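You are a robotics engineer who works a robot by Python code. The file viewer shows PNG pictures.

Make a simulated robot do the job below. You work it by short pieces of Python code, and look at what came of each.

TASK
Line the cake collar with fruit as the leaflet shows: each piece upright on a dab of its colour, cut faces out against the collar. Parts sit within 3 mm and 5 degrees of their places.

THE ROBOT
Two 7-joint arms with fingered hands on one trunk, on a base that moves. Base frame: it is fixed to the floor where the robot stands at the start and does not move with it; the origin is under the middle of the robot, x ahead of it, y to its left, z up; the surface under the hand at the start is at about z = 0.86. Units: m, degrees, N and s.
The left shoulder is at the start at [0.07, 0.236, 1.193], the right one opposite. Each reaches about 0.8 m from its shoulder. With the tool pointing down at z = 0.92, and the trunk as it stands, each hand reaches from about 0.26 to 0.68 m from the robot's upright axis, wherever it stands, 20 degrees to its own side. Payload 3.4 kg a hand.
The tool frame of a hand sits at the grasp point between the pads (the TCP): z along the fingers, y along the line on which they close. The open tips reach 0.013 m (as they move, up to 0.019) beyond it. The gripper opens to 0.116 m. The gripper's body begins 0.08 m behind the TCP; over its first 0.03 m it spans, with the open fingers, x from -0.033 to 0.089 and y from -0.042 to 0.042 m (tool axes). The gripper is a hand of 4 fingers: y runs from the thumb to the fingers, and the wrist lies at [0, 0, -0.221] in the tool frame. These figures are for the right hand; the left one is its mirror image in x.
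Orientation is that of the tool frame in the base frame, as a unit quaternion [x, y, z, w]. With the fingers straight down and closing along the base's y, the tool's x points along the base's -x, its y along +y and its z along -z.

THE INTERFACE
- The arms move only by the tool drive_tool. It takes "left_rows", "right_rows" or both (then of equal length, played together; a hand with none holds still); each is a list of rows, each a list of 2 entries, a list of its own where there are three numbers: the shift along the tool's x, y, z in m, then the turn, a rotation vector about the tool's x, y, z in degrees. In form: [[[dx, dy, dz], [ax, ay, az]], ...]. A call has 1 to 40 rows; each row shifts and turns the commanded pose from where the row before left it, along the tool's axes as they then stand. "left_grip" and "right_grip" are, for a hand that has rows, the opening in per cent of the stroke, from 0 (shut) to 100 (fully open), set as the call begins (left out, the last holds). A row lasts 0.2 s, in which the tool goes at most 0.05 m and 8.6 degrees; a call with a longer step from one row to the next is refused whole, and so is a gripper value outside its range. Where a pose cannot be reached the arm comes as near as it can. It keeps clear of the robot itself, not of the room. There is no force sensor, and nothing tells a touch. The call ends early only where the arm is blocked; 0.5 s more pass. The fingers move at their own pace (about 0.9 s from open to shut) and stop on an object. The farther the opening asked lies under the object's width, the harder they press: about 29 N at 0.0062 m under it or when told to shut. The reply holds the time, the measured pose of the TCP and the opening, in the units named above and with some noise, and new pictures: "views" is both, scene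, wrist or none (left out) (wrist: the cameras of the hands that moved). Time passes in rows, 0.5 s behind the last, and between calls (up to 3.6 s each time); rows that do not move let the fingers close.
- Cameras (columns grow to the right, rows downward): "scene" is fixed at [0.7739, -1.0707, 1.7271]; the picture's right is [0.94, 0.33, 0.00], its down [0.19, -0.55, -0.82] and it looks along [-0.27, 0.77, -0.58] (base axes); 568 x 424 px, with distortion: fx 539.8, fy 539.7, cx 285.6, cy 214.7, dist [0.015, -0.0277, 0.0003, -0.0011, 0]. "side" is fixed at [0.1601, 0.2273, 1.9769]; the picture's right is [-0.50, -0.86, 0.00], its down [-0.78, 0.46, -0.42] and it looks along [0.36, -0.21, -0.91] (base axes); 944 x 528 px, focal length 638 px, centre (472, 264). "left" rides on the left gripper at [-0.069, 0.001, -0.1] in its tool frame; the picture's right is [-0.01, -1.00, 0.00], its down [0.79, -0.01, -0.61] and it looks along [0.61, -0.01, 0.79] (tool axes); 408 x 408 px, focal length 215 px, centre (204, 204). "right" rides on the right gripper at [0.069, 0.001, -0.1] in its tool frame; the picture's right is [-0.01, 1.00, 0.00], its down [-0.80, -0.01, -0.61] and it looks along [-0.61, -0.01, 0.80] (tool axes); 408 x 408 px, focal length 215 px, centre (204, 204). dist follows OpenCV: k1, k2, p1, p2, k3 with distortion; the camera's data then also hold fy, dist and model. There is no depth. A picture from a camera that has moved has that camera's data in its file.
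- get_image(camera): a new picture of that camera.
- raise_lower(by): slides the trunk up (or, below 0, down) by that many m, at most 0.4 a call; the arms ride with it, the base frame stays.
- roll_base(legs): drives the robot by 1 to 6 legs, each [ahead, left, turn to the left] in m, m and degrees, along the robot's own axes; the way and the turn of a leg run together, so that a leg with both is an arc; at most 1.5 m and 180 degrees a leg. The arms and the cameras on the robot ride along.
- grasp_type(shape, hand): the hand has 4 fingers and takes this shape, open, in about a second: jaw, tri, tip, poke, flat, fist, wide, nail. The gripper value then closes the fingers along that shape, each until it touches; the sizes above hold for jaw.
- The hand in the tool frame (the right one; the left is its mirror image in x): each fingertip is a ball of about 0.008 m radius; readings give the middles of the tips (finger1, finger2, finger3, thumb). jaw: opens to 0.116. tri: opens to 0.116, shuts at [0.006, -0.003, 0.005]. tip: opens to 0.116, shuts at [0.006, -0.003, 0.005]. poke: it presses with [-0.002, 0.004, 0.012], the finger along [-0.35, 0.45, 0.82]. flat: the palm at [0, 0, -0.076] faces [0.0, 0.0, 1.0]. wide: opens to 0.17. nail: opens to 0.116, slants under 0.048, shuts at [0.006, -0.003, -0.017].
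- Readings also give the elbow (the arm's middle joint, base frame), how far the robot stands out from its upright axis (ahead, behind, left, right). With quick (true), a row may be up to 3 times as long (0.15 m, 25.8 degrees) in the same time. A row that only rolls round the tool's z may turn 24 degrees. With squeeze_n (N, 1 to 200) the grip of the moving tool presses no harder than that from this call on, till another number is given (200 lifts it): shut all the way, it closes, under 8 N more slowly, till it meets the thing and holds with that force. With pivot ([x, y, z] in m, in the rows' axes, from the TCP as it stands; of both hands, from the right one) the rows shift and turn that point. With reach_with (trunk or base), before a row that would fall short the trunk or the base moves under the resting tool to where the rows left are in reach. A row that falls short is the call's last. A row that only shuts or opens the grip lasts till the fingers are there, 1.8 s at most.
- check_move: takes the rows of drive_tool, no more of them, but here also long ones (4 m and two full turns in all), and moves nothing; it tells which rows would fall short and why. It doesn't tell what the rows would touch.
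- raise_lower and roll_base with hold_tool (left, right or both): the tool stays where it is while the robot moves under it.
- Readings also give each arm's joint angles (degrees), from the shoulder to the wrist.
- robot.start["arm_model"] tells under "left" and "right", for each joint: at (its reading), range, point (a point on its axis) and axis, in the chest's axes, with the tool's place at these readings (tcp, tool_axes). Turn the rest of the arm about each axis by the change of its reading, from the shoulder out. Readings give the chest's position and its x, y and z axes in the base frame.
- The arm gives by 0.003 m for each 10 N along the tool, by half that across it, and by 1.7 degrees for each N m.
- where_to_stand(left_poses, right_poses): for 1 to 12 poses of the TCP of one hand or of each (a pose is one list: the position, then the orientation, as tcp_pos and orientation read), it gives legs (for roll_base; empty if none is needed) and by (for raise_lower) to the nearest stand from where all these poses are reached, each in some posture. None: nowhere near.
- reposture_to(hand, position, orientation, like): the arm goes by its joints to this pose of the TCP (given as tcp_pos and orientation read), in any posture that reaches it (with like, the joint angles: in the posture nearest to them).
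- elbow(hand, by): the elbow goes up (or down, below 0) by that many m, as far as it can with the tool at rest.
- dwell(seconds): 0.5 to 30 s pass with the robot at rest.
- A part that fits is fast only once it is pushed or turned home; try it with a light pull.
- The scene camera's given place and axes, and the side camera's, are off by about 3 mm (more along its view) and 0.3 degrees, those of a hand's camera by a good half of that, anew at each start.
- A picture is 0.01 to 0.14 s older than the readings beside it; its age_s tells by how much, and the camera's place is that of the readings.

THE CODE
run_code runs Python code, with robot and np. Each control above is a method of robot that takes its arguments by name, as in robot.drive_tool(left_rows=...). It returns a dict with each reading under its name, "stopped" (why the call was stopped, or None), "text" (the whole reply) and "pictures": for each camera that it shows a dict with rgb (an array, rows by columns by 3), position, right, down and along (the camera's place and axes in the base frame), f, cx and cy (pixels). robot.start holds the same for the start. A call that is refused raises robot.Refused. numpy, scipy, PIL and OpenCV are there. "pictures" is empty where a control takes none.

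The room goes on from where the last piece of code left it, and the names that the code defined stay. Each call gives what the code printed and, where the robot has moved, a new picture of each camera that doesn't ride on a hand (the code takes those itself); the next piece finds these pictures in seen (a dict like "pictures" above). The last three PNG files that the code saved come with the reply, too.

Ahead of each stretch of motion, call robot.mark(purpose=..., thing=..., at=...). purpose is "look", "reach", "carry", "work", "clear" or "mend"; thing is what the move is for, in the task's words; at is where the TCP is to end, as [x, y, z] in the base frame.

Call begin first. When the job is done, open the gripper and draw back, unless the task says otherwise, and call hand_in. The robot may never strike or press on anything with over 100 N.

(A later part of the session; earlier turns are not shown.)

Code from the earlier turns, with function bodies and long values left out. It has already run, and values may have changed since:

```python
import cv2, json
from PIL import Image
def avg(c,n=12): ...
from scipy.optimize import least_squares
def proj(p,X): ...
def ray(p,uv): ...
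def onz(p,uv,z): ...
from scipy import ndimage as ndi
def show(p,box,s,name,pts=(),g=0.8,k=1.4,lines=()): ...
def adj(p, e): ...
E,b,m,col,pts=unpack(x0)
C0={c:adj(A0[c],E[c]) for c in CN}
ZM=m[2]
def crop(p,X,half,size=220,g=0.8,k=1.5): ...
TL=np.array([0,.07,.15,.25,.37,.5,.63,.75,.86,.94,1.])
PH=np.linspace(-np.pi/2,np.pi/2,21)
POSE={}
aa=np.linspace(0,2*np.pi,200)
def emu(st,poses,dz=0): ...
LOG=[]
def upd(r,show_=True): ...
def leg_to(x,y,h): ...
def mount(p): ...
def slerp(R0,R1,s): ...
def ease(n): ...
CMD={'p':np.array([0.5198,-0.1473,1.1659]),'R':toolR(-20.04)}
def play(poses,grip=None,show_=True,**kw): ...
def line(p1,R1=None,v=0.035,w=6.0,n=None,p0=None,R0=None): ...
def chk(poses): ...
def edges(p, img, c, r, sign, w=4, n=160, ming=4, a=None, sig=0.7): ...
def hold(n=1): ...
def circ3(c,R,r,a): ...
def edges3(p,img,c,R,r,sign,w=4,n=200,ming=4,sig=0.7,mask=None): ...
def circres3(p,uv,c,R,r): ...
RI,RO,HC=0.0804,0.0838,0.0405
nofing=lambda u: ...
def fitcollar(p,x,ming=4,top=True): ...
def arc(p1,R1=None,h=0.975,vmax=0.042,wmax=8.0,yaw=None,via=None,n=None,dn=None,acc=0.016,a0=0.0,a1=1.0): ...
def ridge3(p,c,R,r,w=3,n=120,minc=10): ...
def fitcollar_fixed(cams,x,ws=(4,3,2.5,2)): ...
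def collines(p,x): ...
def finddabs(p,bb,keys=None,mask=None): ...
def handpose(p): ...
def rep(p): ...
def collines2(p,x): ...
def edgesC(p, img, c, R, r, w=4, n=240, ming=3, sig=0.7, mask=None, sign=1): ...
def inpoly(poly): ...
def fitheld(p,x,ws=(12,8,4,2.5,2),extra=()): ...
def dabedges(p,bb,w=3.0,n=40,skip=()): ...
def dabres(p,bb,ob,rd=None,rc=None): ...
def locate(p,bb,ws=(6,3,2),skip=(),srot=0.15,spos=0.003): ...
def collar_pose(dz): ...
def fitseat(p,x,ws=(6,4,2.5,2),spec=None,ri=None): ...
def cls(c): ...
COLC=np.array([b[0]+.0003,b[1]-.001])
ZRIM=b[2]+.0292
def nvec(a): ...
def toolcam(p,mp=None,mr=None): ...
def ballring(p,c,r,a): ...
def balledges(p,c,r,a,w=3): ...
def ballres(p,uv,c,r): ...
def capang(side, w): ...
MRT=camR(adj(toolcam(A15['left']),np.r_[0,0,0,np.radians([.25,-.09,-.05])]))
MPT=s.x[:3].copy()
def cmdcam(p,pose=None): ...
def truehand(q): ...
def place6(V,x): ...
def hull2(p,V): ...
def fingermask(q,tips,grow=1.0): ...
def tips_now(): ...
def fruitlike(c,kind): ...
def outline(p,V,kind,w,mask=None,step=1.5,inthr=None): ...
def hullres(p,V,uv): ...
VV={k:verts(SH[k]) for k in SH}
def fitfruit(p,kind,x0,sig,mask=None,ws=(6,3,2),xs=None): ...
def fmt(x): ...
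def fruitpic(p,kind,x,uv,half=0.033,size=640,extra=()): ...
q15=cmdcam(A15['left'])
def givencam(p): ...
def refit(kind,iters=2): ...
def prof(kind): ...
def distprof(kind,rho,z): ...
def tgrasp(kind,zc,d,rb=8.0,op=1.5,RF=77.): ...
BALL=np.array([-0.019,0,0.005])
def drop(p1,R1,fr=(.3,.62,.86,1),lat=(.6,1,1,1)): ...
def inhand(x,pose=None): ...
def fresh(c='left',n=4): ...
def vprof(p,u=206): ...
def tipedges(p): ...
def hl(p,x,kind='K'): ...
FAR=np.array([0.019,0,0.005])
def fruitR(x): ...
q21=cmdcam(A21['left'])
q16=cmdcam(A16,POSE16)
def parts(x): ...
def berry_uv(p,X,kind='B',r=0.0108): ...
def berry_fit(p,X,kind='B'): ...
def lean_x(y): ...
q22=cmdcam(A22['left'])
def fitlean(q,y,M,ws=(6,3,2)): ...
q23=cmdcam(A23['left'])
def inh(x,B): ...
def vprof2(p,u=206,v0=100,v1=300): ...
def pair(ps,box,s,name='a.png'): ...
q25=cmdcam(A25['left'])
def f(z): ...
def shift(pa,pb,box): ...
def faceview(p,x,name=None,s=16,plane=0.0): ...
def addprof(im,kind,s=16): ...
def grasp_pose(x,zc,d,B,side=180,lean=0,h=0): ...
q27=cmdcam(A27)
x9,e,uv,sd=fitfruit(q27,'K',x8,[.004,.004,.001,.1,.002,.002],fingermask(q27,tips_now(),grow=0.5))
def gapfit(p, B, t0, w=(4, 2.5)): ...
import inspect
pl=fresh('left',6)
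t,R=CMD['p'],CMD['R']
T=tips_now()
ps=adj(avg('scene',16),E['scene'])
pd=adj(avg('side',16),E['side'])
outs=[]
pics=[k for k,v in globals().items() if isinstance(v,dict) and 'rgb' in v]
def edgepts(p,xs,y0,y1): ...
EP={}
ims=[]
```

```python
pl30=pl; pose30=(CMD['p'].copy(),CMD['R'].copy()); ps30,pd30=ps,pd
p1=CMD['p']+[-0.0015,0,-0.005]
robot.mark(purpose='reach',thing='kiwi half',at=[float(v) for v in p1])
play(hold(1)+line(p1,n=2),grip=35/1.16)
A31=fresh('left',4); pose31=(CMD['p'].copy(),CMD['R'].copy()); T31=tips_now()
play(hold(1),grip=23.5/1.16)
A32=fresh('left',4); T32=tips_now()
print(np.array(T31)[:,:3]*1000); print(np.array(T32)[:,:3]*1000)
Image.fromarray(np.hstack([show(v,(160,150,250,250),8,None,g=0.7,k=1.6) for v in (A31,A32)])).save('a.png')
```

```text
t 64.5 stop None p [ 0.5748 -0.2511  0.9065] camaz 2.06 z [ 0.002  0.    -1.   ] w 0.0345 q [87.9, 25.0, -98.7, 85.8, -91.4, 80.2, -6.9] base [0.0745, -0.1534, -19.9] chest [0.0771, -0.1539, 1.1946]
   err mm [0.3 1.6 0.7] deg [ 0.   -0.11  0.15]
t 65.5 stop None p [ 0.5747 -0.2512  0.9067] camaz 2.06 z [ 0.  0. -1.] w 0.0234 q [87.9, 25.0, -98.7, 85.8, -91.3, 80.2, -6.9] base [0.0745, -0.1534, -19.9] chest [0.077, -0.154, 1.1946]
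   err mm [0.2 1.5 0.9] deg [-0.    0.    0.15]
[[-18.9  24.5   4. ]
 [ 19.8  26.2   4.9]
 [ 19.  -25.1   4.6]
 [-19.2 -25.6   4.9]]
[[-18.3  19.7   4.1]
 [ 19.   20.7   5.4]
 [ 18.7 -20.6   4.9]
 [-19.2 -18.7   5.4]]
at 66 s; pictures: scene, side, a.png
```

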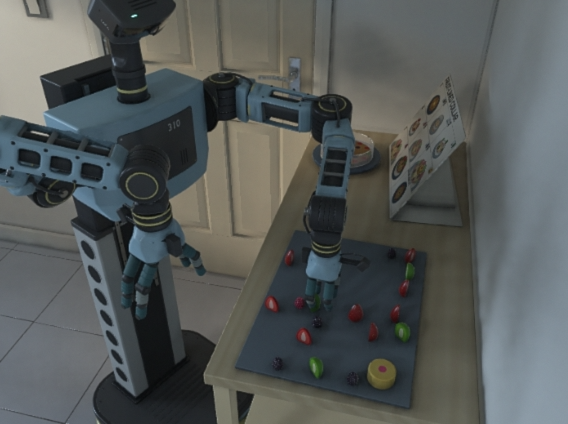

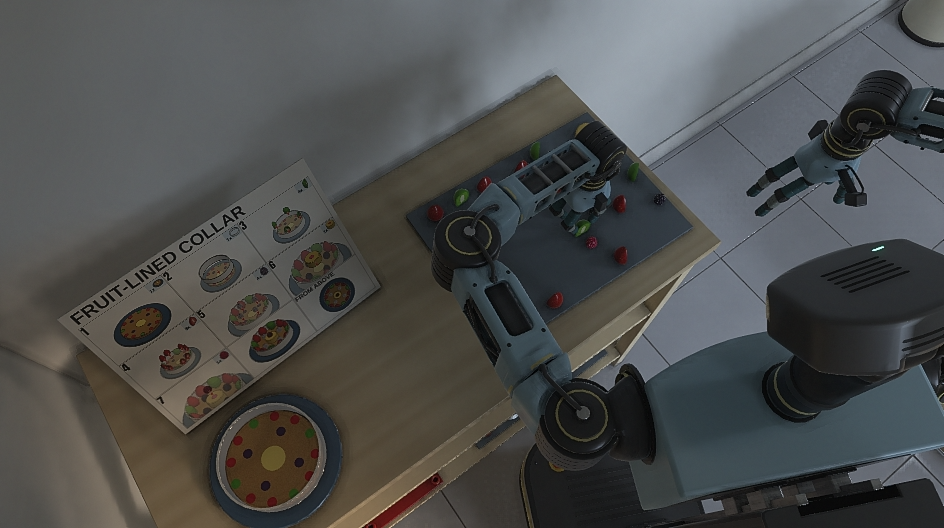

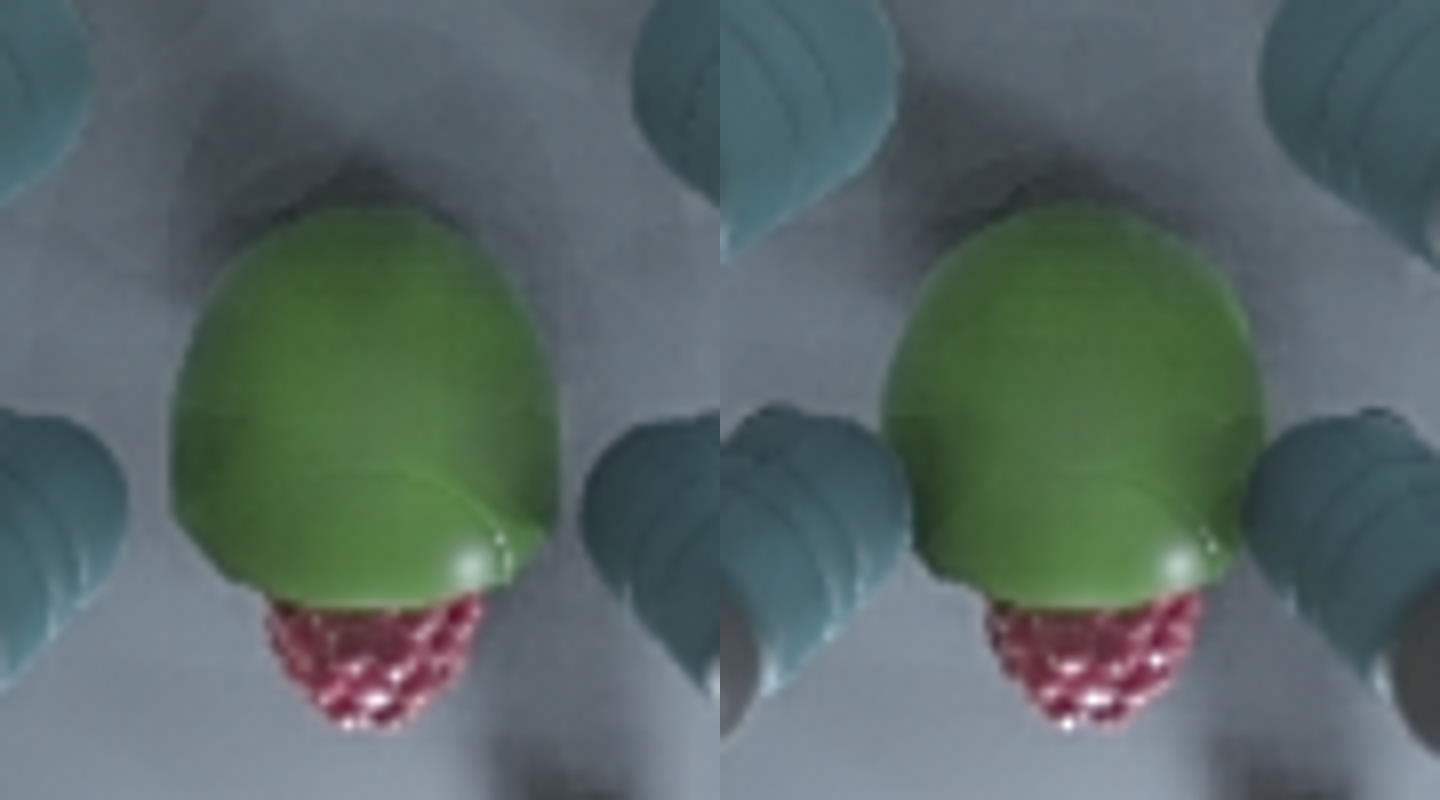

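```python
def enh(p,box,s,ch=1,sig=2.0,gain=6):
    x0,y0,x1,y1=box;f=p['f32'][y0:y1,x0:x1].astype(np.float32)
    f=cv2.resize(f,None,fx=s,fy=s,interpolation=cv2.INTER_CUBIC)
    g=f[...,ch];hp=g-ndi.gaussian_filter(g,sig*s)
    return np.clip(f*1.3+gain*hp[...,None],0,255).astype(np.uint8)
A32b=fresh('left',24)
Image.fromarray(np.hstack([enh(A31,(170,165,240,235),11),enh(A32b,(170,165,240,235),11)])).save('a.png')
Image.fromarray(np.hstack([enh(q21,(175,110,245,190),7),enh(q22,(168,155,238,235),7),enh(q23,(170,172,240,252),7)])).save('b.png')
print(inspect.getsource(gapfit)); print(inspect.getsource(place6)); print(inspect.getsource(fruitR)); print(PH.shape,VV['K'].shape)
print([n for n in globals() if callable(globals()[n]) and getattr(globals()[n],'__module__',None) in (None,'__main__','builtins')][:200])
```

```text
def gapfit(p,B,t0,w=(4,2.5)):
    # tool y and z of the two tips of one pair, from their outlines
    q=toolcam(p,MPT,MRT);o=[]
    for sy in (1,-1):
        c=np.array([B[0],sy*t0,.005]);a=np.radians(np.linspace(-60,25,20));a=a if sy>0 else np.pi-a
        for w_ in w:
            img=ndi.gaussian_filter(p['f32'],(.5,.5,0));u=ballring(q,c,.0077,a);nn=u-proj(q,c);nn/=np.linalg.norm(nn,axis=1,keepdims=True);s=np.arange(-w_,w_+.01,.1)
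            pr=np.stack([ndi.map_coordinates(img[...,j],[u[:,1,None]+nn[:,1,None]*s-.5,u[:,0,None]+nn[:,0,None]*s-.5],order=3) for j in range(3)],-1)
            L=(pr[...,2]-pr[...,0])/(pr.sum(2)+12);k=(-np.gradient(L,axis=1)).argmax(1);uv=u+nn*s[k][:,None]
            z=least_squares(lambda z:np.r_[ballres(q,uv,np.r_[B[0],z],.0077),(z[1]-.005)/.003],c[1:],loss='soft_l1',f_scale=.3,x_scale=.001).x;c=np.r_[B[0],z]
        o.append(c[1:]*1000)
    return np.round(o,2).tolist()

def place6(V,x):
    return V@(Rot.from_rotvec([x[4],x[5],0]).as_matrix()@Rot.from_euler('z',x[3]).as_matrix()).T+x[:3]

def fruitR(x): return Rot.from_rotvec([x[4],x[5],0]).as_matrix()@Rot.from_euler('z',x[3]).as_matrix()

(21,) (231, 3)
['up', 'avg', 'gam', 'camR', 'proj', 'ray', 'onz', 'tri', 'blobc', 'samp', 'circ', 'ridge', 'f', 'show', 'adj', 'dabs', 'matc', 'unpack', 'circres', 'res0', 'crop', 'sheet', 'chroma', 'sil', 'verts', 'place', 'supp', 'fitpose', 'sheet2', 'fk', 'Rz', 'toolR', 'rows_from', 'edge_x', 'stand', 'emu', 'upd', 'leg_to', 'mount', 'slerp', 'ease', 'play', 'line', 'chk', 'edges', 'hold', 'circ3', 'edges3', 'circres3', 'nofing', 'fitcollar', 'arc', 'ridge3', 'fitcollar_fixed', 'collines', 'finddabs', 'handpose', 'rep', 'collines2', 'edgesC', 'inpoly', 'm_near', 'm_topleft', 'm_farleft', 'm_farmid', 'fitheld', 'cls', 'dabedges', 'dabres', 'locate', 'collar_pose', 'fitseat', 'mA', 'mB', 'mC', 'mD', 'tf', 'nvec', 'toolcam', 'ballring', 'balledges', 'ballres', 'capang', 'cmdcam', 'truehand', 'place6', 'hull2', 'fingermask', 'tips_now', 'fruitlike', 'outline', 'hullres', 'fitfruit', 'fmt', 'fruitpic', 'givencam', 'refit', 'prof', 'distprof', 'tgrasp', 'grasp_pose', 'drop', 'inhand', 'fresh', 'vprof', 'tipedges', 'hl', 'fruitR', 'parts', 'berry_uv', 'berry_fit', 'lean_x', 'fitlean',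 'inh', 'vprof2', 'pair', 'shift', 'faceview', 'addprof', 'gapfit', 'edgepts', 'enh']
at 66 s; pictures: a.png, b.png
```

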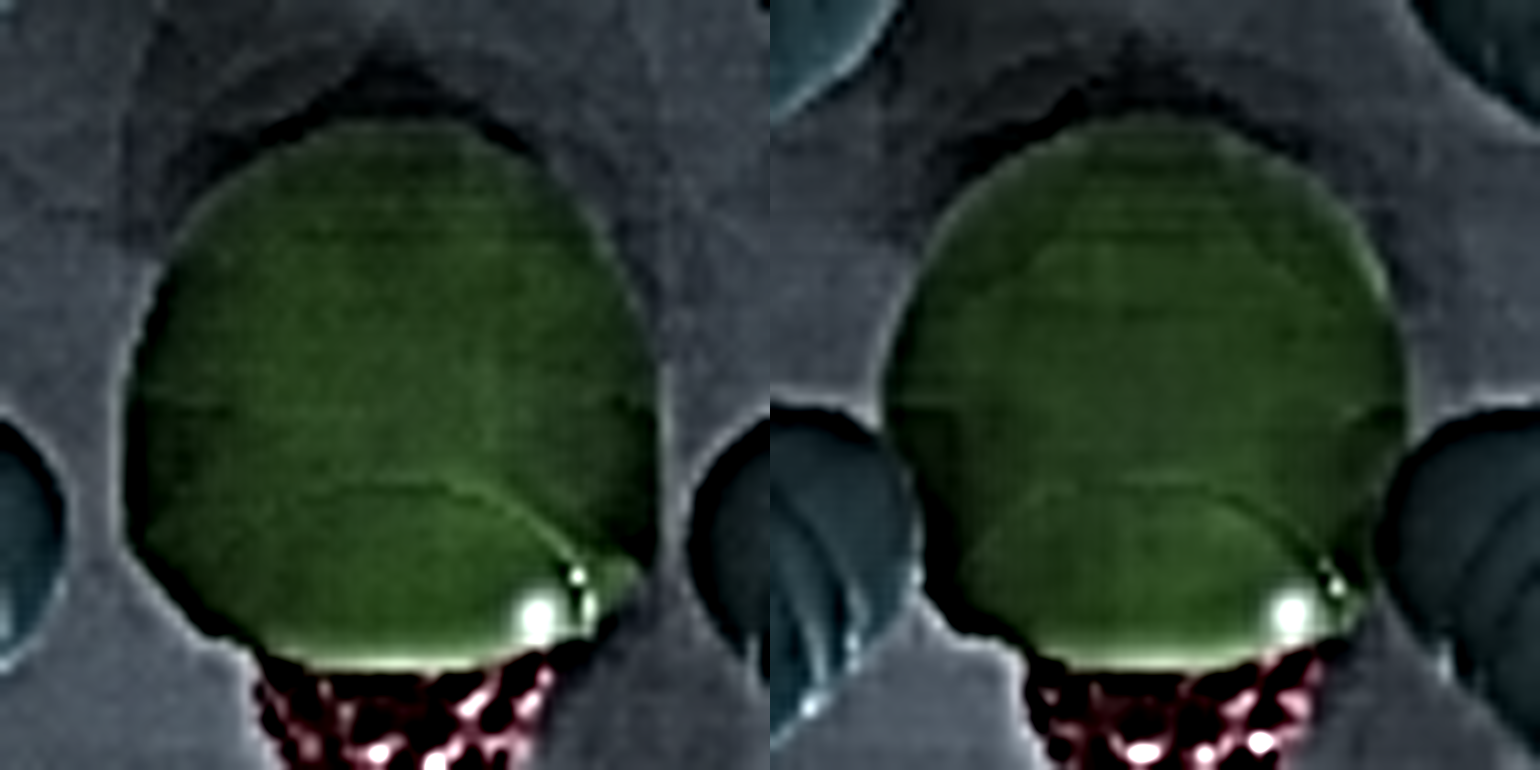

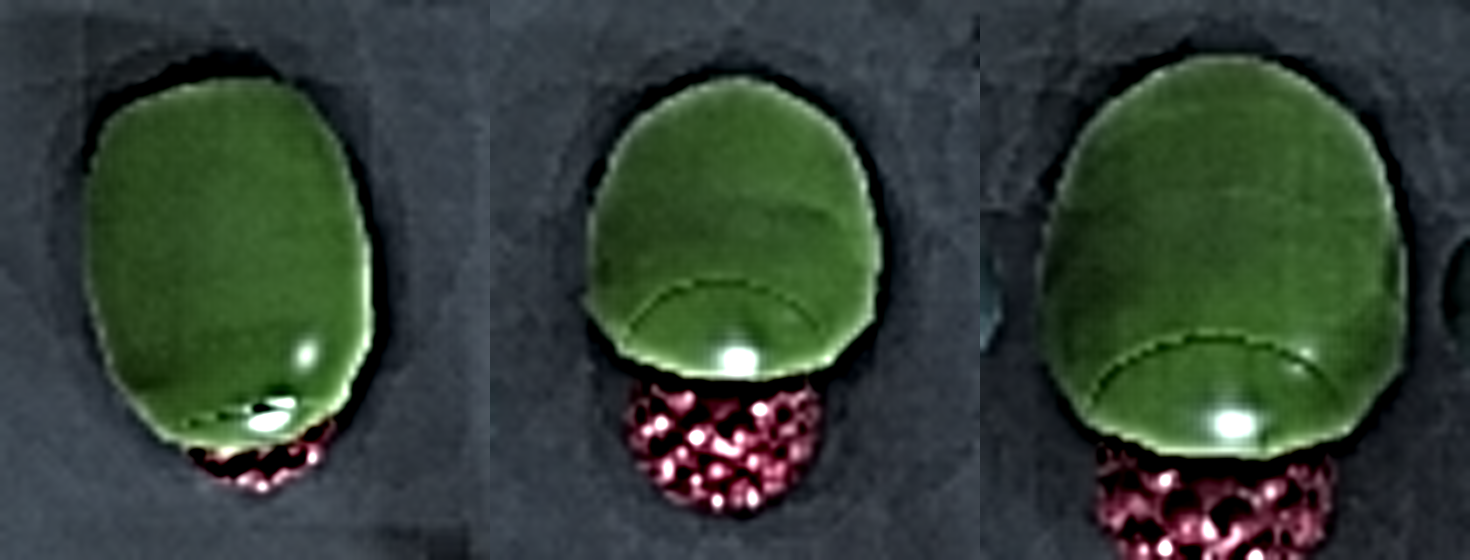

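```python
print('far',gapfit(A32b,FAR,.0205),'near',gapfit(A32b,BALL,.0195))
print('open far',gapfit(A31,FAR,.0255),'near',gapfit(A31,BALL,.0255))
print('prev far',gapfit(pl30,FAR,.0178),'near',gapfit(pl30,BALL,.0178))
q31=cmdcam(A31,pose31)
F={'c1L':(181.6,214.5),'c1R':(229.3,215.7),'c2L':(189.5,222.7),'c2R':(223.6,222.3),'top':(206.4,225.7)}
nf=nvec(x9[3]);tf_=np.array([-nf[1],nf[0],0])
ballc=pose31[0]+pose31[1]@FAR
for d in [1.5,3,4,5,6,7]:
    P0=ballc+d*1e-3*nf
    o={}
    for k,u in F.items():
        dr=np.ravel(ray(q31,np.array(u))); X=q31['position']+dr*((P0-q31['position'])@nf)/(dr@nf)
        o[k]=(round((X-ballc)@tf_*1000,1),round((X[2]-ballc[2])*1000,1))
    r1=(abs(o['c1L'][0])+abs(o['c1R'][0]))/2;z1=(o['c1L'][1]+o['c1R'][1])/2;r2=(abs(o['c2L'][0])+abs(o['c2R'][0]))/2;z2=(o['c2L'][1]+o['c2R'][1])/2
    # contact radius of ball at z=0
    seg=np.array([[r1+.6,z1-8],[r1,z1],[r2,z2]]);S=np.concatenate([np.linspace(seg[i],seg[i+1],50) for i in range(2)])
    m=abs(S[:,1])<8;rho=(S[m,0]+np.sqrt(64-S[m,1]**2)).max()
    print(d,o,'gap',round(2*(np.sqrt(rho**2-d*d)-8),1))
print(ballc)
```

```text
far [[19.97, 4.21], [-21.04, 4.87]] near [[20.29, 4.06], [-19.55, 4.63]]
open far [[26.0, 4.81], [-25.81, 4.69]] near [[25.95, 4.52], [-25.67, 4.72]]
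prev far [[16.58, 4.38], [-17.86, 5.6]] near [[17.59, 3.57], [-18.15, 4.54]]
1.5 {'c1L': (np.float64(-14.8), np.float64(-1.2)), 'c1R': (np.float64(15.9), np.float64(-0.1)), 'c2L': (np.float64(-9.3), np.float64(6.6)), 'c2R': (np.float64(11.8), np.float64(6.2)), 'top': (np.float64(1.1), np.float64(9.3))} gap 30.6
3 {'c1L': (np.float64(-15.1), np.float64(-3.0)), 'c1R': (np.float64(16.2), np.float64(-1.8)), 'c2L': (np.float64(-9.4), np.float64(5.0)), 'c2R': (np.float64(12.0), np.float64(4.6)), 'top': (np.float64(1.1), np.float64(7.7))} gap 30.2
4 {'c1L': (np.float64(-15.2), np.float64(-4.2)), 'c1R': (np.float64(16.3), np.float64(-3.0)), 'c2L': (np.float64(-9.5), np.float64(3.9)), 'c2R': (np.float64(12.1), np.float64(3.5)), 'top': (np.float64(1.2), np.float64(6.6))} gap 29.1
5 {'c1L': (np.float64(-15.4), np.float64(-5.4)), 'c1R': (np.float64(16.5), np.float64(-4.2)), 'c2L': (np.float64(-9.6), np.float64(2.7)), 'c2R': (np.float64(12.2), np.float64(2.4)), 'top': (np.float64(1.2), np.float64(5.6))} gap 27.6
6 {'c1L': (np.float64(-15.5), np.float64(-6.6)), 'c1R': (np.float64(16.7), np.float64(-5.4)), 'c2L': (np.float64(-9.7), np.float64(1.6)), 'c2R': (np.float64(12.4), np.float64(1.2)), 'top': (np.float64(1.2), np.float64(4.5))} gap 25.7
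7 {'c1L': (np.float64(-15.7), np.float64(-7.8)), 'c1R': (np.float64(16.9), np.float64(-6.6)), 'c2L': (np.float64(-9.8), np.float64(0.5)), 'c2R': (np.float64(12.5), np.float64(0.1)), 'top': (np.float64(1.2), np.float64(3.4))} gap 23.7
[ 0.5555 -0.2534  0.9008]
at 66 s; pictures: none, as the robot has not moved
```

```python
print(type(C0),C0.keys() if isinstance(C0,dict) else None)
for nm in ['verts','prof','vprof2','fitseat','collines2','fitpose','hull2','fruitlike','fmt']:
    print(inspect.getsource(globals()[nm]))
S0=adj(C0['scene'],E['scene']);D0=adj(C0['side'],E['side'])
Image.fromarray(np.vstack([enh(ps30,(225,300,435,415),7,ch=2,gain=3),enh(q22,(100,285,310,335),7,ch=2,gain=3)])).save('a.png')
Image.fromarray(enh(pd30,(395,105,705,330),5,ch=2,gain=3)).save('b.png')
```

```text
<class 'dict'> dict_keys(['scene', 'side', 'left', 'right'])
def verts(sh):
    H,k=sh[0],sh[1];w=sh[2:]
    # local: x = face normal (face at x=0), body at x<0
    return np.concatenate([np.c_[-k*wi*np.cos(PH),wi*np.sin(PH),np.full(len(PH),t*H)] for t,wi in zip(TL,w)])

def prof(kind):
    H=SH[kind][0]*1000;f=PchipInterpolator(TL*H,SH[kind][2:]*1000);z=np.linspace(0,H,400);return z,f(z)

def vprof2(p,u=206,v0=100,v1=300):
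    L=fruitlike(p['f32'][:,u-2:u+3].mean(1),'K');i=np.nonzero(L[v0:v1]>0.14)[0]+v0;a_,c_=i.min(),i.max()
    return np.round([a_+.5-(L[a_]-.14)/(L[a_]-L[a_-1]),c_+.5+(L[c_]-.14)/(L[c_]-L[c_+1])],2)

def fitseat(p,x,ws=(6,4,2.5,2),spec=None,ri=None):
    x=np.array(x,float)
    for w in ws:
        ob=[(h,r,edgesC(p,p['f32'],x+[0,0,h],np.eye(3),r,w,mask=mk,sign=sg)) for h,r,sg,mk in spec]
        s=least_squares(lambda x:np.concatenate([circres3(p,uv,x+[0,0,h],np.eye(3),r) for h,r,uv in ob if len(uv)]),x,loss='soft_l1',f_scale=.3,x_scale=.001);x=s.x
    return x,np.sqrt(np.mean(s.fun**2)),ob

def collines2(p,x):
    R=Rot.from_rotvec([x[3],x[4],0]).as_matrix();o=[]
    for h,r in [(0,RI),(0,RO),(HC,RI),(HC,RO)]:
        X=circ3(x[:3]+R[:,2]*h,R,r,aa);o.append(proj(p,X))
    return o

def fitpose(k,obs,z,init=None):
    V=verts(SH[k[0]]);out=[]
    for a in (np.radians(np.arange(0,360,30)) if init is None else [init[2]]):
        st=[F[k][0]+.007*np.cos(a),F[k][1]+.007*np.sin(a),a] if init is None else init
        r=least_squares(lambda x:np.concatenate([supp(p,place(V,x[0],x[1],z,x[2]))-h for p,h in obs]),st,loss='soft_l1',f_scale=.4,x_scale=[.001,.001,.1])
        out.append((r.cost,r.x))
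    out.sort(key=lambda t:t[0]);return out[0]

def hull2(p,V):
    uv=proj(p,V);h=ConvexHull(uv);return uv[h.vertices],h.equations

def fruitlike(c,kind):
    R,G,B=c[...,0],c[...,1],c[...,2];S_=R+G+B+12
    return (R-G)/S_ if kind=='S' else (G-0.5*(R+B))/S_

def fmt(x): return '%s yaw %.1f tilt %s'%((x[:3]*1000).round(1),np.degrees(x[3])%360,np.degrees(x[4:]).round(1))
at 66 s; pictures: a.png, b.png
```

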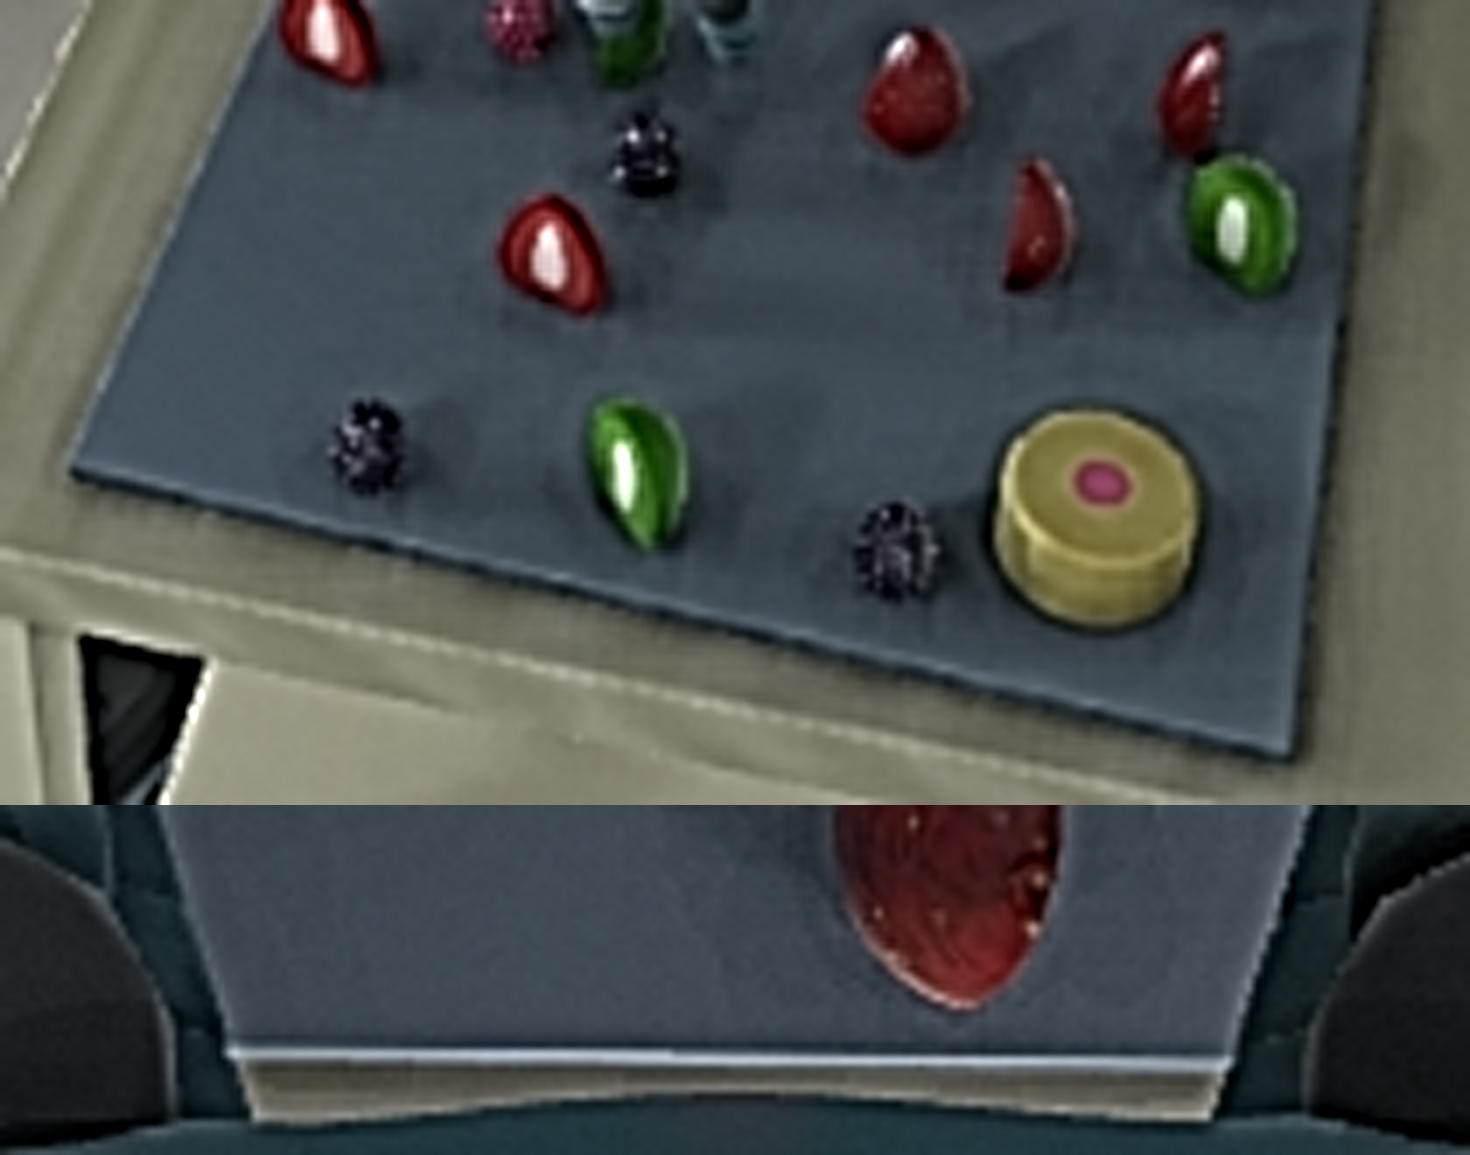

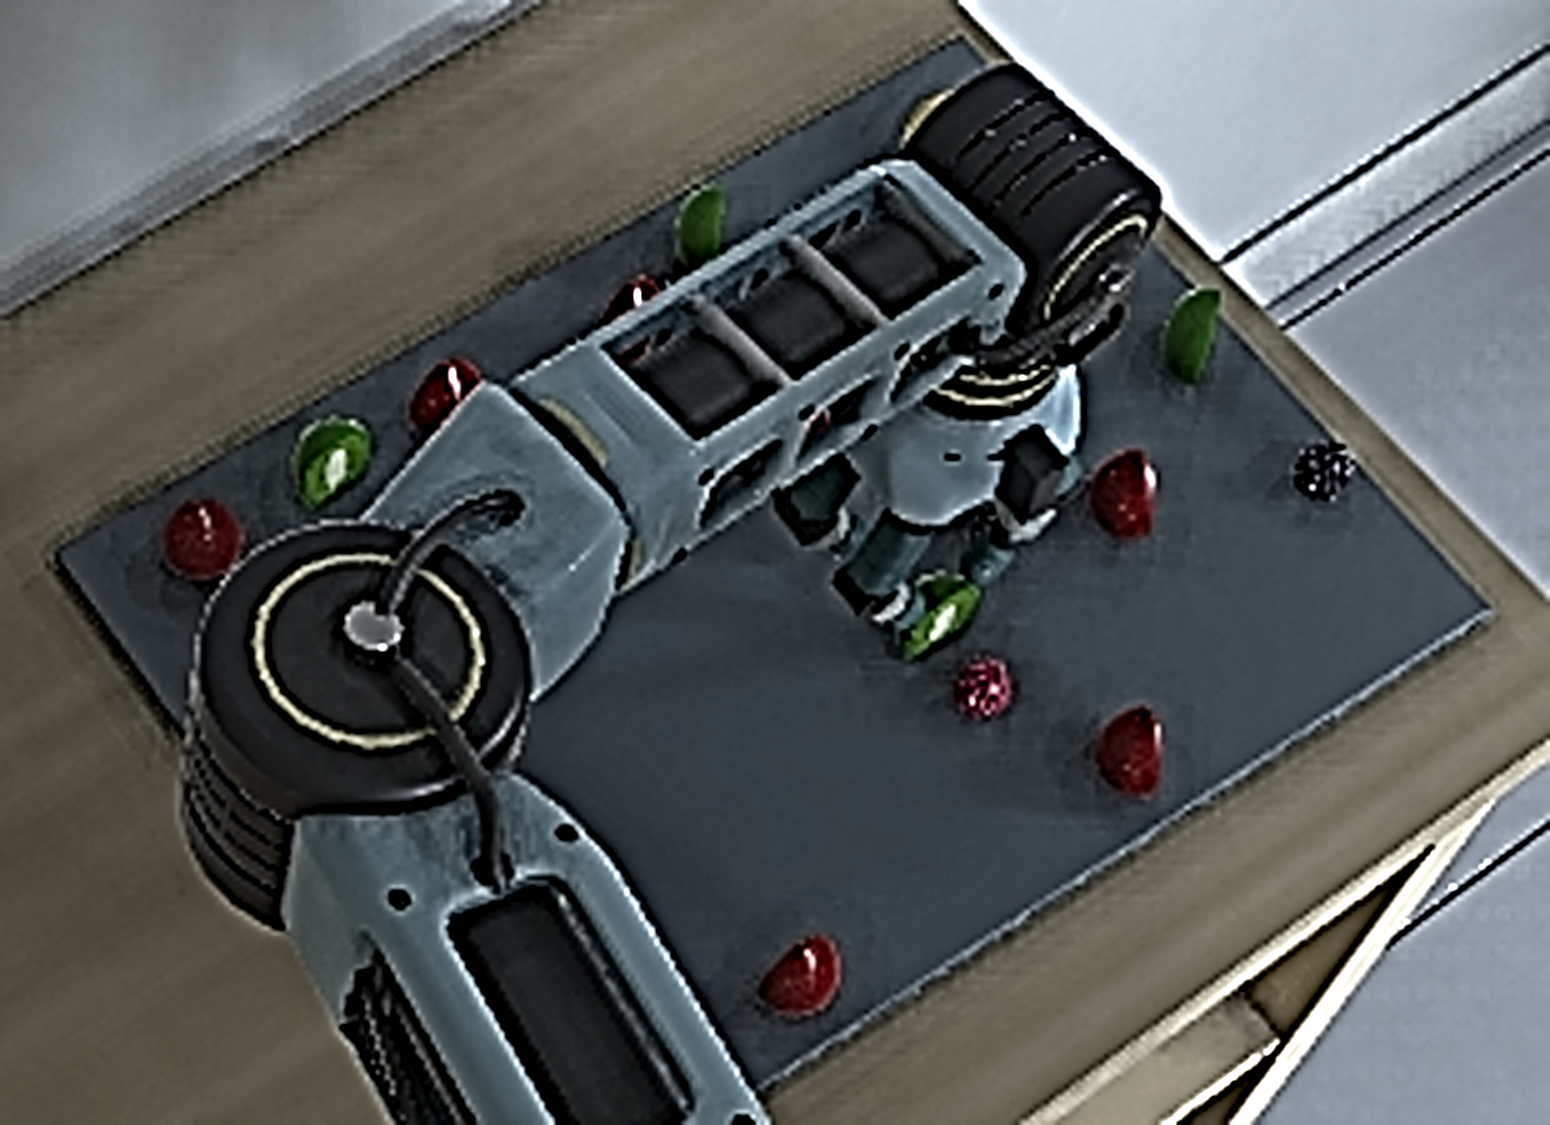

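```python
print(TL, PH[[0,-1]], HC, RI, RO, ZRIM, COLC, b)
WV={'q15':q15,'q16':q16,'q21':q21,'q22':q22,'q23':q23,'q25':q25,'q27':q27,'q31':q31}
def inview(p,X,m=8):
    if (X-p['position'])@p['along']<0.04: return False
    u=proj(p,X)[0];H_,W_=p['f32'].shape[:2];return m<u[0]<W_-m and m<u[1]<H_-m
rows=[]
for k in ['S3','S4','S5','S7']:
    x=np.r_[POSE[k][:2],ZM,POSE[k][2] if abs(POSE[k][2])<7 else np.radians(POSE[k][2]),0,0]
    r=[]
    for nm,p in list(WV.items()):
        if inview(p,x[:3]+[0,0,.02],-15):
            im=fruitpic(p,'S',x,[],half=0.035,size=200).copy()
        else: im=np.zeros((200,200,3),np.uint8)
        cv2.putText(im,k+' '+nm,(3,14),0,0.45,(255,255,255),1);r.append(im)
    rows.append(np.hstack(r))
Image.fromarray(np.vstack(rows)).save('a.png')
print(POSE)
```

```text
[0.   0.07 0.15 0.25 0.37 0.5  0.63 0.75 0.86 0.94 1.  ] [-1.5708  1.5708] 0.0405 0.0804 0.0838 0.9174236538988503 [0.4568 0.4304] [ 0.4565  0.4314  0.8882 -1.4757  0.0687  0.0688  0.0438]
{'S0': array([ 0.7304, -0.0267,  5.5441]), 'K0': array([ 0.728 , -0.0865,  3.3143]), 'S1': array([ 0.7368, -0.1421,  6.1902]), 'S2': array([ 0.7318, -0.2258,  0.0612]), 'K1': array([ 0.7465, -0.2782,  4.1294]), 'S3': array([ 0.6857, -0.2938,  3.1716]), 'S4': array([ 0.645 , -0.2513,  2.2923]), 'K2': array([ 0.604 , -0.4211,  3.9997]), 'S5': array([ 0.5612, -0.3534,  4.5276]), 'K3': array([ 0.5544, -0.2562,  2.9588]), 'S6': array([ 0.4593, -0.1268,  6.2489]), 'S7': array([ 0.4672, -0.2891,  4.4914])}
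at 66 s; pictures: a.png
```

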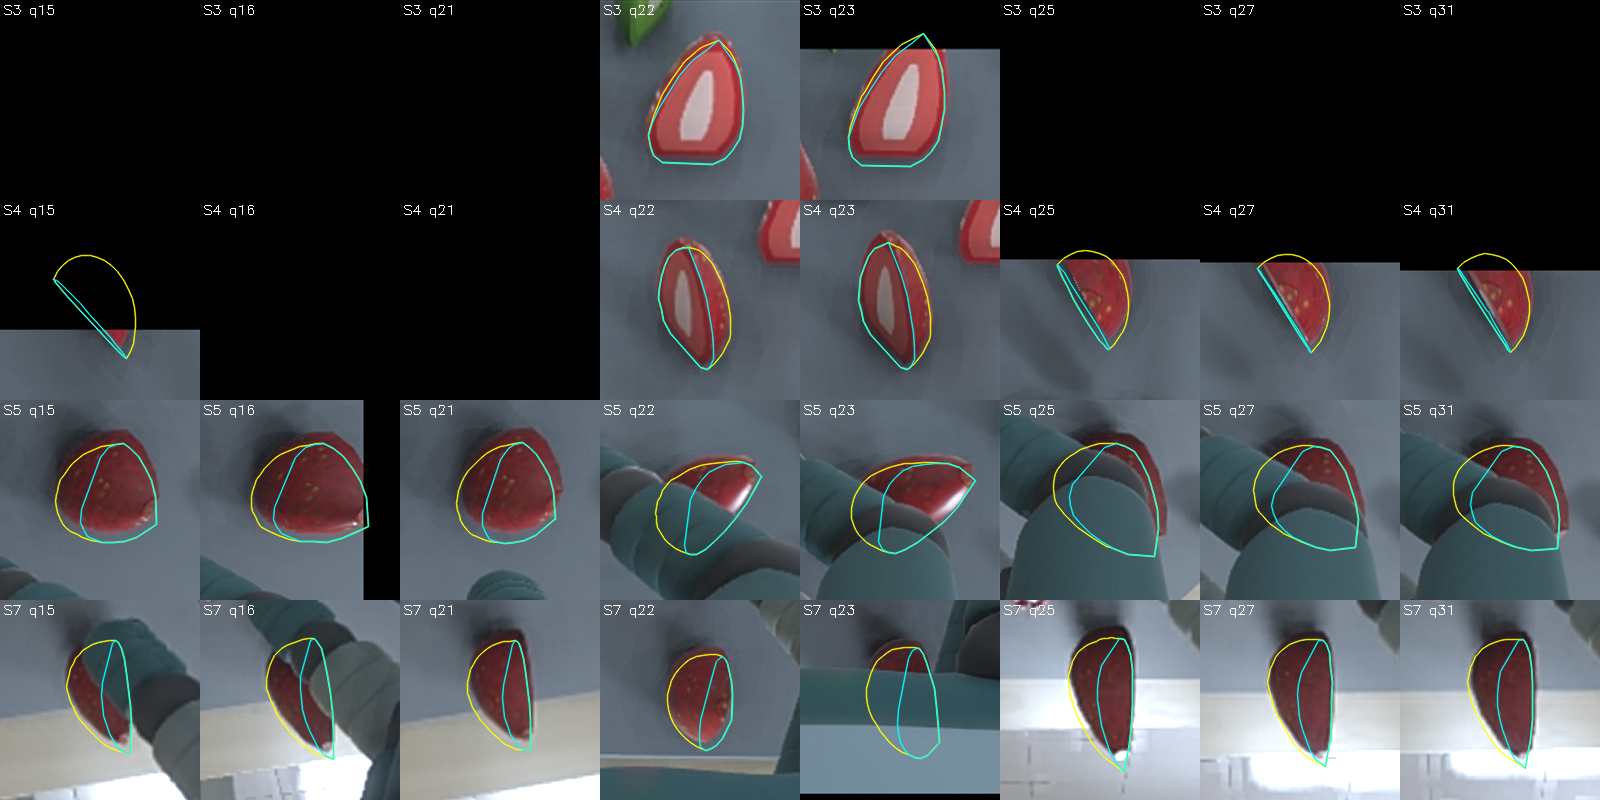

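```python
def mvfit(kind,x0,views,sig=(.01,.01,.01,.5,1e-5,1e-5),ws=(6,3,2),V=None):
    V=VV[kind] if V is None else V
    x0=np.array(x0,float);x=x0.copy();sig=np.array(sig)
    for w in ws:
        ob=[(p,outline(p,place6(V,x),kind,w*(1 if p['f32'].shape[1]==408 else .5),m,step=1.5 if p['f32'].shape[1]==408 else 1.0)) for p,m in views]
        ob=[(p,u) for p,u in ob if len(u)]
        s=least_squares(lambda z:np.r_[np.concatenate([hullres(p,place6(V,x0+z*sig),u) for p,u in ob])/0.6,z],(x-x0)/sig,loss='soft_l1');x=x0+s.x*sig
    return x,np.sqrt(np.mean(s.fun[:-6]**2))*.6,ob
def tealmask(p):
    f=p['f32'];L=(f[...,1]-f[...,0])/(f.sum(2)+12);L2=(f[...,2]-f[...,1])/(f.sum(2)+12)
    m=(L>0.075)&(L2<0.06)&(L2>-0.02)
    m=ndi.binary_opening(m,iterations=2);m=ndi.binary_dilation(m,iterations=2)
    return np.kron(m,np.ones((2,2),bool))
res={}
rows=[]
for k,vs in dict(S4=['q22','q23','q25','q27','q31'],S5=['q15','q16','q21','q22','q23'],S7=['q21','q22','q25','q27','q31']).items():
    x0=np.r_[POSE[k][0]+.003,POSE[k][1],ZM,POSE[k][2],0,0]
    x,rms,ob=mvfit('S',x0,[(WV[v],tealmask(WV[v])) for v in vs])
    xf,rf,obf=mvfit('S',x0-[.003,0,0,0,0,0],[(S0,None),(D0,None)])
    print(k,'wrist',fmt(x),round(rms,2),'| fixed',fmt(xf),round(rf,2))
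    r=[fruitpic(p,'S',x,u,half=0.03,size=220) for p,u in ob]+[fruitpic(p,'S',xf,u,half=0.03,size=220) for p,u in obf]
    r+= [np.zeros((220,220,3),np.uint8)]*(7-len(r))
    rows.append(np.hstack(r))
Image.fromarray(np.vstack(rows)).save('a.png')
for k in POSE:
    x0=np.r_[POSE[k][:2],ZM,POSE[k][2],0,0]
    xf,rf,obf=mvfit(k[0],x0,[(S0,None),(D0,None)]);print(k,fmt(xf),round(rf,2),[len(u) for p,u in obf])
```

```text
S4 wrist [ 648.7 -251.3  868.7] yaw 129.9 tilt [-0.  0.] 0.79 | fixed [ 642.8 -254.8  865.7] yaw 131.3 tilt [ 0. -0.] 0.27
S5 wrist [ 564.2 -353.8  867.8] yaw 249.5 tilt [-0. -0.] 0.95 | fixed [ 560.  -357.6  866.2] yaw 262.3 tilt [ 0. -0.] 0.4
S7 wrist [ 469.2 -289.5  865.7] yaw 256.7 tilt [-0.  0.] 0.69 | fixed [ 465.7 -291.2  863.3] yaw 256.2 tilt [ 0. -0.] 0.22
S0 [730.3 -30.  864.9] yaw 337.4 tilt [ 0. -0.] 0.21 [18, 45]
K0 [726.1 -90.1 864.5] yaw 188.9 tilt [ 0. -0.] 0.37 [25, 47]
S1 [ 735.6 -145.4  865.7] yaw 1.5 tilt [-0.  0.] 0.2 [28, 44]
S2 [ 730.7 -229.4  866.2] yaw 8.9 tilt [ 0. -0.] 0.27 [31, 35]
K1 [ 745.2 -283.1  865.6] yaw 235.9 tilt [ 0. -0.] 0.34 [48, 37]
S3 [ 683.8 -297.9  866. ] yaw 186.5 tilt [-0.  0.] 0.47 [39, 25]
S4 [ 642.8 -254.8  865.7] yaw 131.3 tilt [ 0. -0.] 0.27 [38, 41]
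K2 [ 603.3 -426.5  867.5] yaw 230.1 tilt [ 0. -0.] 0.34 [49, 27]
S5 [ 560.  -357.6  866.2] yaw 262.3 tilt [ 0. -0.] 0.4 [44, 26]
K3 [ 552.1 -260.2  864.1] yaw 173.8 tilt [-0.  0.] 0.44 [43, 37]
S6 [ 457.1 -129.7  864.8] yaw 1.9 tilt [-0. -0.] 0.3 [14, 46]
S7 [ 465.7 -291.2  863.3] yaw 256.2 tilt [ 0. -0.] 0.22 [43]
at 66 s; pictures: a.png
```

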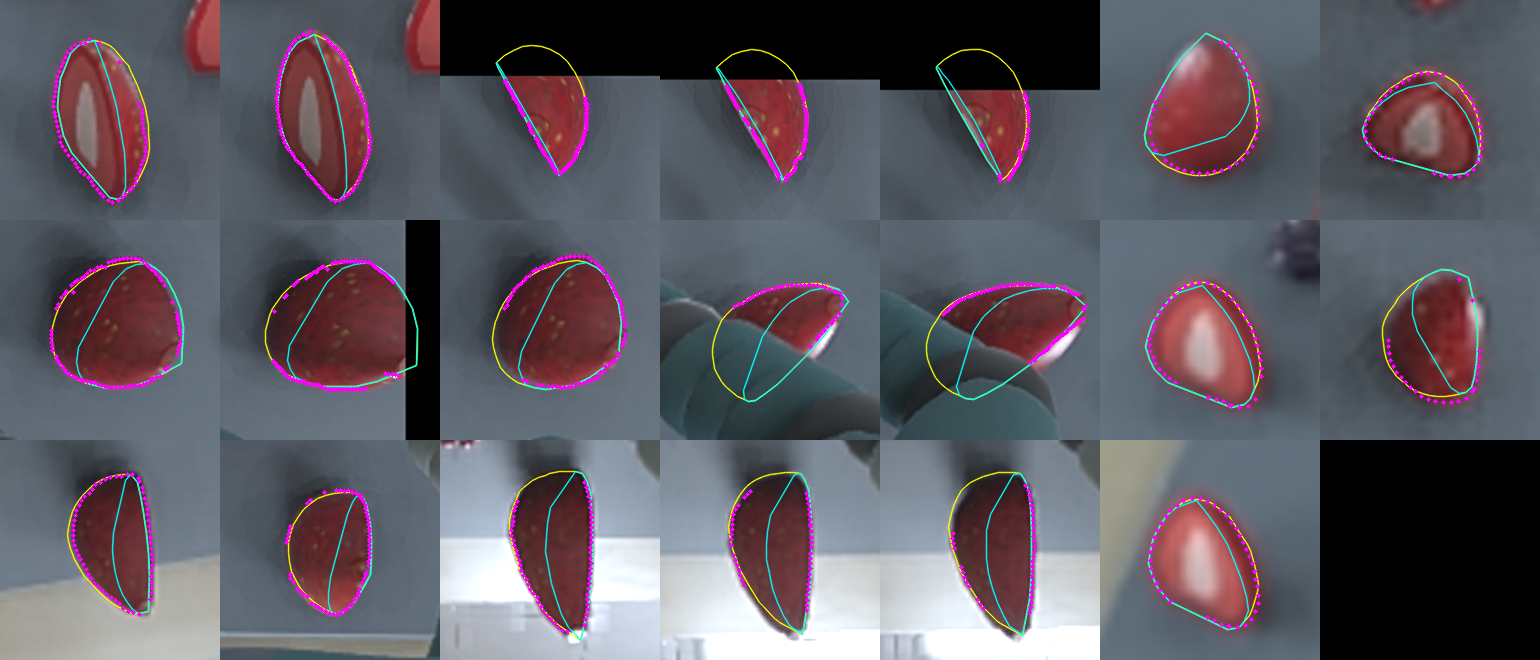

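```python
print(C0['scene']['position'],ps30['position'],E)
for i,l in enumerate(LOG): print(i,l['t'],l['left_shape'],l['left_gripper_width'],np.round(l['left_tcp_pos'],4),np.round(np.array(l['left_fingertips'])[:,1]*1000,1))
print(MPT,MRT)
```

```text
[ 0.773  -1.07    1.7264] [ 0.773  -1.07    1.7264] {'scene': array([-0.0006,  0.    ,  0.0012, -0.0042, -0.0007,  0.0002]), 'side': array([ 0.001 ,  0.0002, -0.0024, -0.0012,  0.0019,  0.0019]), 'left': array([-0.    , -0.0007, -0.0002,  0.0011,  0.0007, -0.0013]), 'right': array([ 0.0002,  0.0001, -0.0006,  0.001 , -0.0004, -0.0006])}
0 0.0 jaw 0.1159 [0.4171 0.1571 1.1664] [ 66.5  66.3 -66.3 -65.7]
1 2.2 jaw 0.1159 [ 0.5194 -0.1469  1.1658] [ 66.5  66.3 -66.3 -65.7]
2 3.1 wide 0.1698 [ 0.5203 -0.1477  1.1659] [ 92.9  94.3 -94.1 -94. ]
3 5.6 wide 0.1697 [ 0.5743 -0.1006  0.9773] [ 92.9  94.3 -94.1 -94. ]
4 7.5 wide 0.1128 [ 0.5751 -0.1015  0.9021] [ 62.7  63.4 -63.2 -63.6]
5 8.8 wide 0.1289 [ 0.5751 -0.1014  0.9023] [ 68.   68.9 -69.3 -70.9]
6 10.8 wide 0.131 [ 0.5738 -0.1002  0.9276] [ 68.   68.9 -70.1 -71.3]
7 15.3 wide 0.1333 [0.4543 0.4342 0.9357] [ 74.2  74.5 -75.3 -73.2]
8 16.2 jaw 0.1161 [0.4546 0.4341 0.9356] [ 66.1  66.7 -67.  -65.6]
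9 19.8 jaw 0.0306 [ 0.5043 -0.008   0.9056] [ 22.3  22.2 -23.4 -22.9]
10 21.7 jaw 0.0 [ 0.5081 -0.0077  0.9051] [ 7.9  8.2 -4.  -5.7]
11 23.1 jaw 0.0002 [ 0.5065 -0.0089  0.9296] [ 7.9  8.2 -4.  -3. ]
12 26.8 jaw 0.0001 [0.4284 0.3587 0.9326] [ 8.1  8.2 -4.1 -3. ]
13 29.1 jaw 0.0001 [0.4305 0.3538 0.9131] [ 8.1  8.2 -4.1 -3. ]
14 30.1 jaw 0.0001 [0.4294 0.3529 0.9072] [ 8.1  8.2 -4.1 -3. ]
15 31.3 jaw 0.0001 [0.4298 0.3549 0.9082] [ 6.6  8.2 -3.3 -3. ]
16 32.2 jaw 0.0001 [0.4296 0.3552 0.9084] [ 6.6  8.2 -3.3 -5.9]
17 35.2 jaw 0.0246 [0.447  0.3455 0.9892] [ 21.   21.1 -21.1 -19.4]
18 36.1 tip 0.1147 [0.4469 0.3456 0.989 ] [ 63.   63.9 -64.  -64.3]
19 41.1 tip 0.0458 [ 0.5531 -0.2546  0.9424] [ 30.8  30.8 -30.6 -30.8]
20 42.3 tip 0.0369 [ 0.5478 -0.2539  0.909 ] [ 26.9  26.5 -26.1 -25.8]
21 44.2 tip 0.0111 [ 0.5478 -0.2539  0.9092] [ 14.9  15.1  -6.4 -13.7]
22 44.8 tip 0.0034 [ 0.5478 -0.2539  0.9094] [ 13.5   8.1  -5.7 -11.4]
23 45.8 tip 0.0177 [ 0.5478 -0.2539  0.9092] [ 17.4  16.  -16.2 -17.7]
24 47.0 tip 0.0253 [ 0.5479 -0.2536  0.9536] [ 19.9  20.8 -19.8 -21. ]
25 47.9 jaw 0.1147 [ 0.5478 -0.2538  0.9535] [ 63.9  64.  -64.2 -65.2]
26 50.3 jaw 0.0454 [ 0.525  -0.2584  0.9328] [ 31.5  31.3 -31.5 -31. ]
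27 51.7 jaw 0.0402 [ 0.5469 -0.2549  0.9011] [ 27.8  27.8 -26.7 -27.7]
28 52.8 jaw 0.0314 [ 0.5467 -0.255   0.9014] [ 23.1  23.6 -24.4 -23.2]
29 55.3 jaw 0.0312 [ 0.5785 -0.2524  0.8958] [ 23.1  23.6 -24.  -23.2]
30 57.3 jaw 0.0316 [ 0.5785 -0.2524  0.8958] [ 23.1  23.6 -24.  -23.2]
31 58.4 jaw 0.0317 [ 0.5763 -0.2518  0.8947] [ 23.1  22.9 -24.  -23.2]
32 59.2 jaw 0.0391 [ 0.5763 -0.2519  0.8947] [ 27.9  28.  -28.1 -27.9]
33 60.3 jaw 0.0348 [ 0.5755 -0.2528  0.9111] [ 26.3  26.3 -25.5 -26.1]
34 61.0 jaw 0.0348 [ 0.5761 -0.252   0.911 ] [ 26.3  26.3 -25.5 -26.1]
35 62.1 jaw 0.0222 [ 0.5765 -0.2523  0.9112] [ 19.4  20.  -19.7 -18.5]
36 63.0 jaw 0.0199 [ 0.5765 -0.2522  0.9114] [ 16.8  17.2 -17.9 -18.4]
37 64.5 jaw 0.0345 [ 0.5748 -0.2511  0.9065] [ 24.5  26.2 -25.1 -25.6]
38 65.5 jaw 0.0234 [ 0.5747 -0.2512  0.9067] [ 19.7  20.7 -20.6 -18.7]
[-0.0685  0.0012 -0.1004] [[-0.0093 -1.     -0.0003]
 [ 0.7979 -0.0073 -0.6027]
 [ 0.6027 -0.0058  0.7979]]
at 66 s; pictures: none, as the robot has not moved
```

```python
S0,D0=C0['scene'],C0['side']
for k in ['S4','S5','S7','K1','K2','K0','K3','S3']:
    x0=np.r_[POSE[k][:2],ZM,POSE[k][2],0,0]
    xf,rf,obf=mvfit(k[0],x0,[(S0,None),(D0,None)]);print(k,fmt(xf),round(rf,2),[len(u) for p,u in obf])
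sets=[('C0',C0['left'],115.9),('q21',q21,115.),('q22',q22,45.4),('q23',q23,40.),('q27',q27,35.),('A31',A31,35.),('A32',A32b,23.5),('pl30',pl30,19.8)]
rows=[]
for nm,p,w in sets:
    q=toolcam(p,MPT,MRT);r=[]
    for bx in (-.019,.019):
        for sy in (1,-1):
            c=np.array([bx,sy*(w/2+8)/1000,.005])
            im,tf=crop(q,c,.014,190,g=.7,k=1.8);im=im.copy()
            cv2.polylines(im,[np.int32(tf(ballring(q,c,.008,aa))*8)],True,(255,255,0),1,cv2.LINE_AA,3)
            cv2.putText(im,nm,(3,14),0,0.45,(255,255,255),1);r.append(im)
    rows.append(np.hstack(r))
Image.fromarray(np.hstack([np.vstack(rows[:4]),np.vstack(rows[4:])])).save('a.png')
```

```text
S4 [ 644.1 -250.9  869.5] yaw 131.0 tilt [ 0. -0.] 0.21 [41, 41]
S5 [ 560.8 -354.1  869.5] yaw 258.2 tilt [ 0. -0.] 0.17 [46, 37]
S7 [ 465.9 -287.5  866.8] yaw 256.2 tilt [ 0. -0.] 0.22 [43]
K1 [ 745.8 -278.7  868.1] yaw 234.6 tilt [ 0. -0.] 0.33 [47, 45]
K2 [ 603.2 -421.4  868.4] yaw 225.9 tilt [-0.  0.] 0.3 [49, 45]
K0 [726.8 -86.7 868.9] yaw 190.7 tilt [ 0. -0.] 0.39 [24, 46]
K3 [ 553.5 -256.5  868.6] yaw 172.1 tilt [ 0. -0.] 0.28 [48, 41]
S3 [ 684.3 -294.5  869.2] yaw 186.5 tilt [-0.  0.] 0.39 [41, 40]
at 66 s; pictures: a.png
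```

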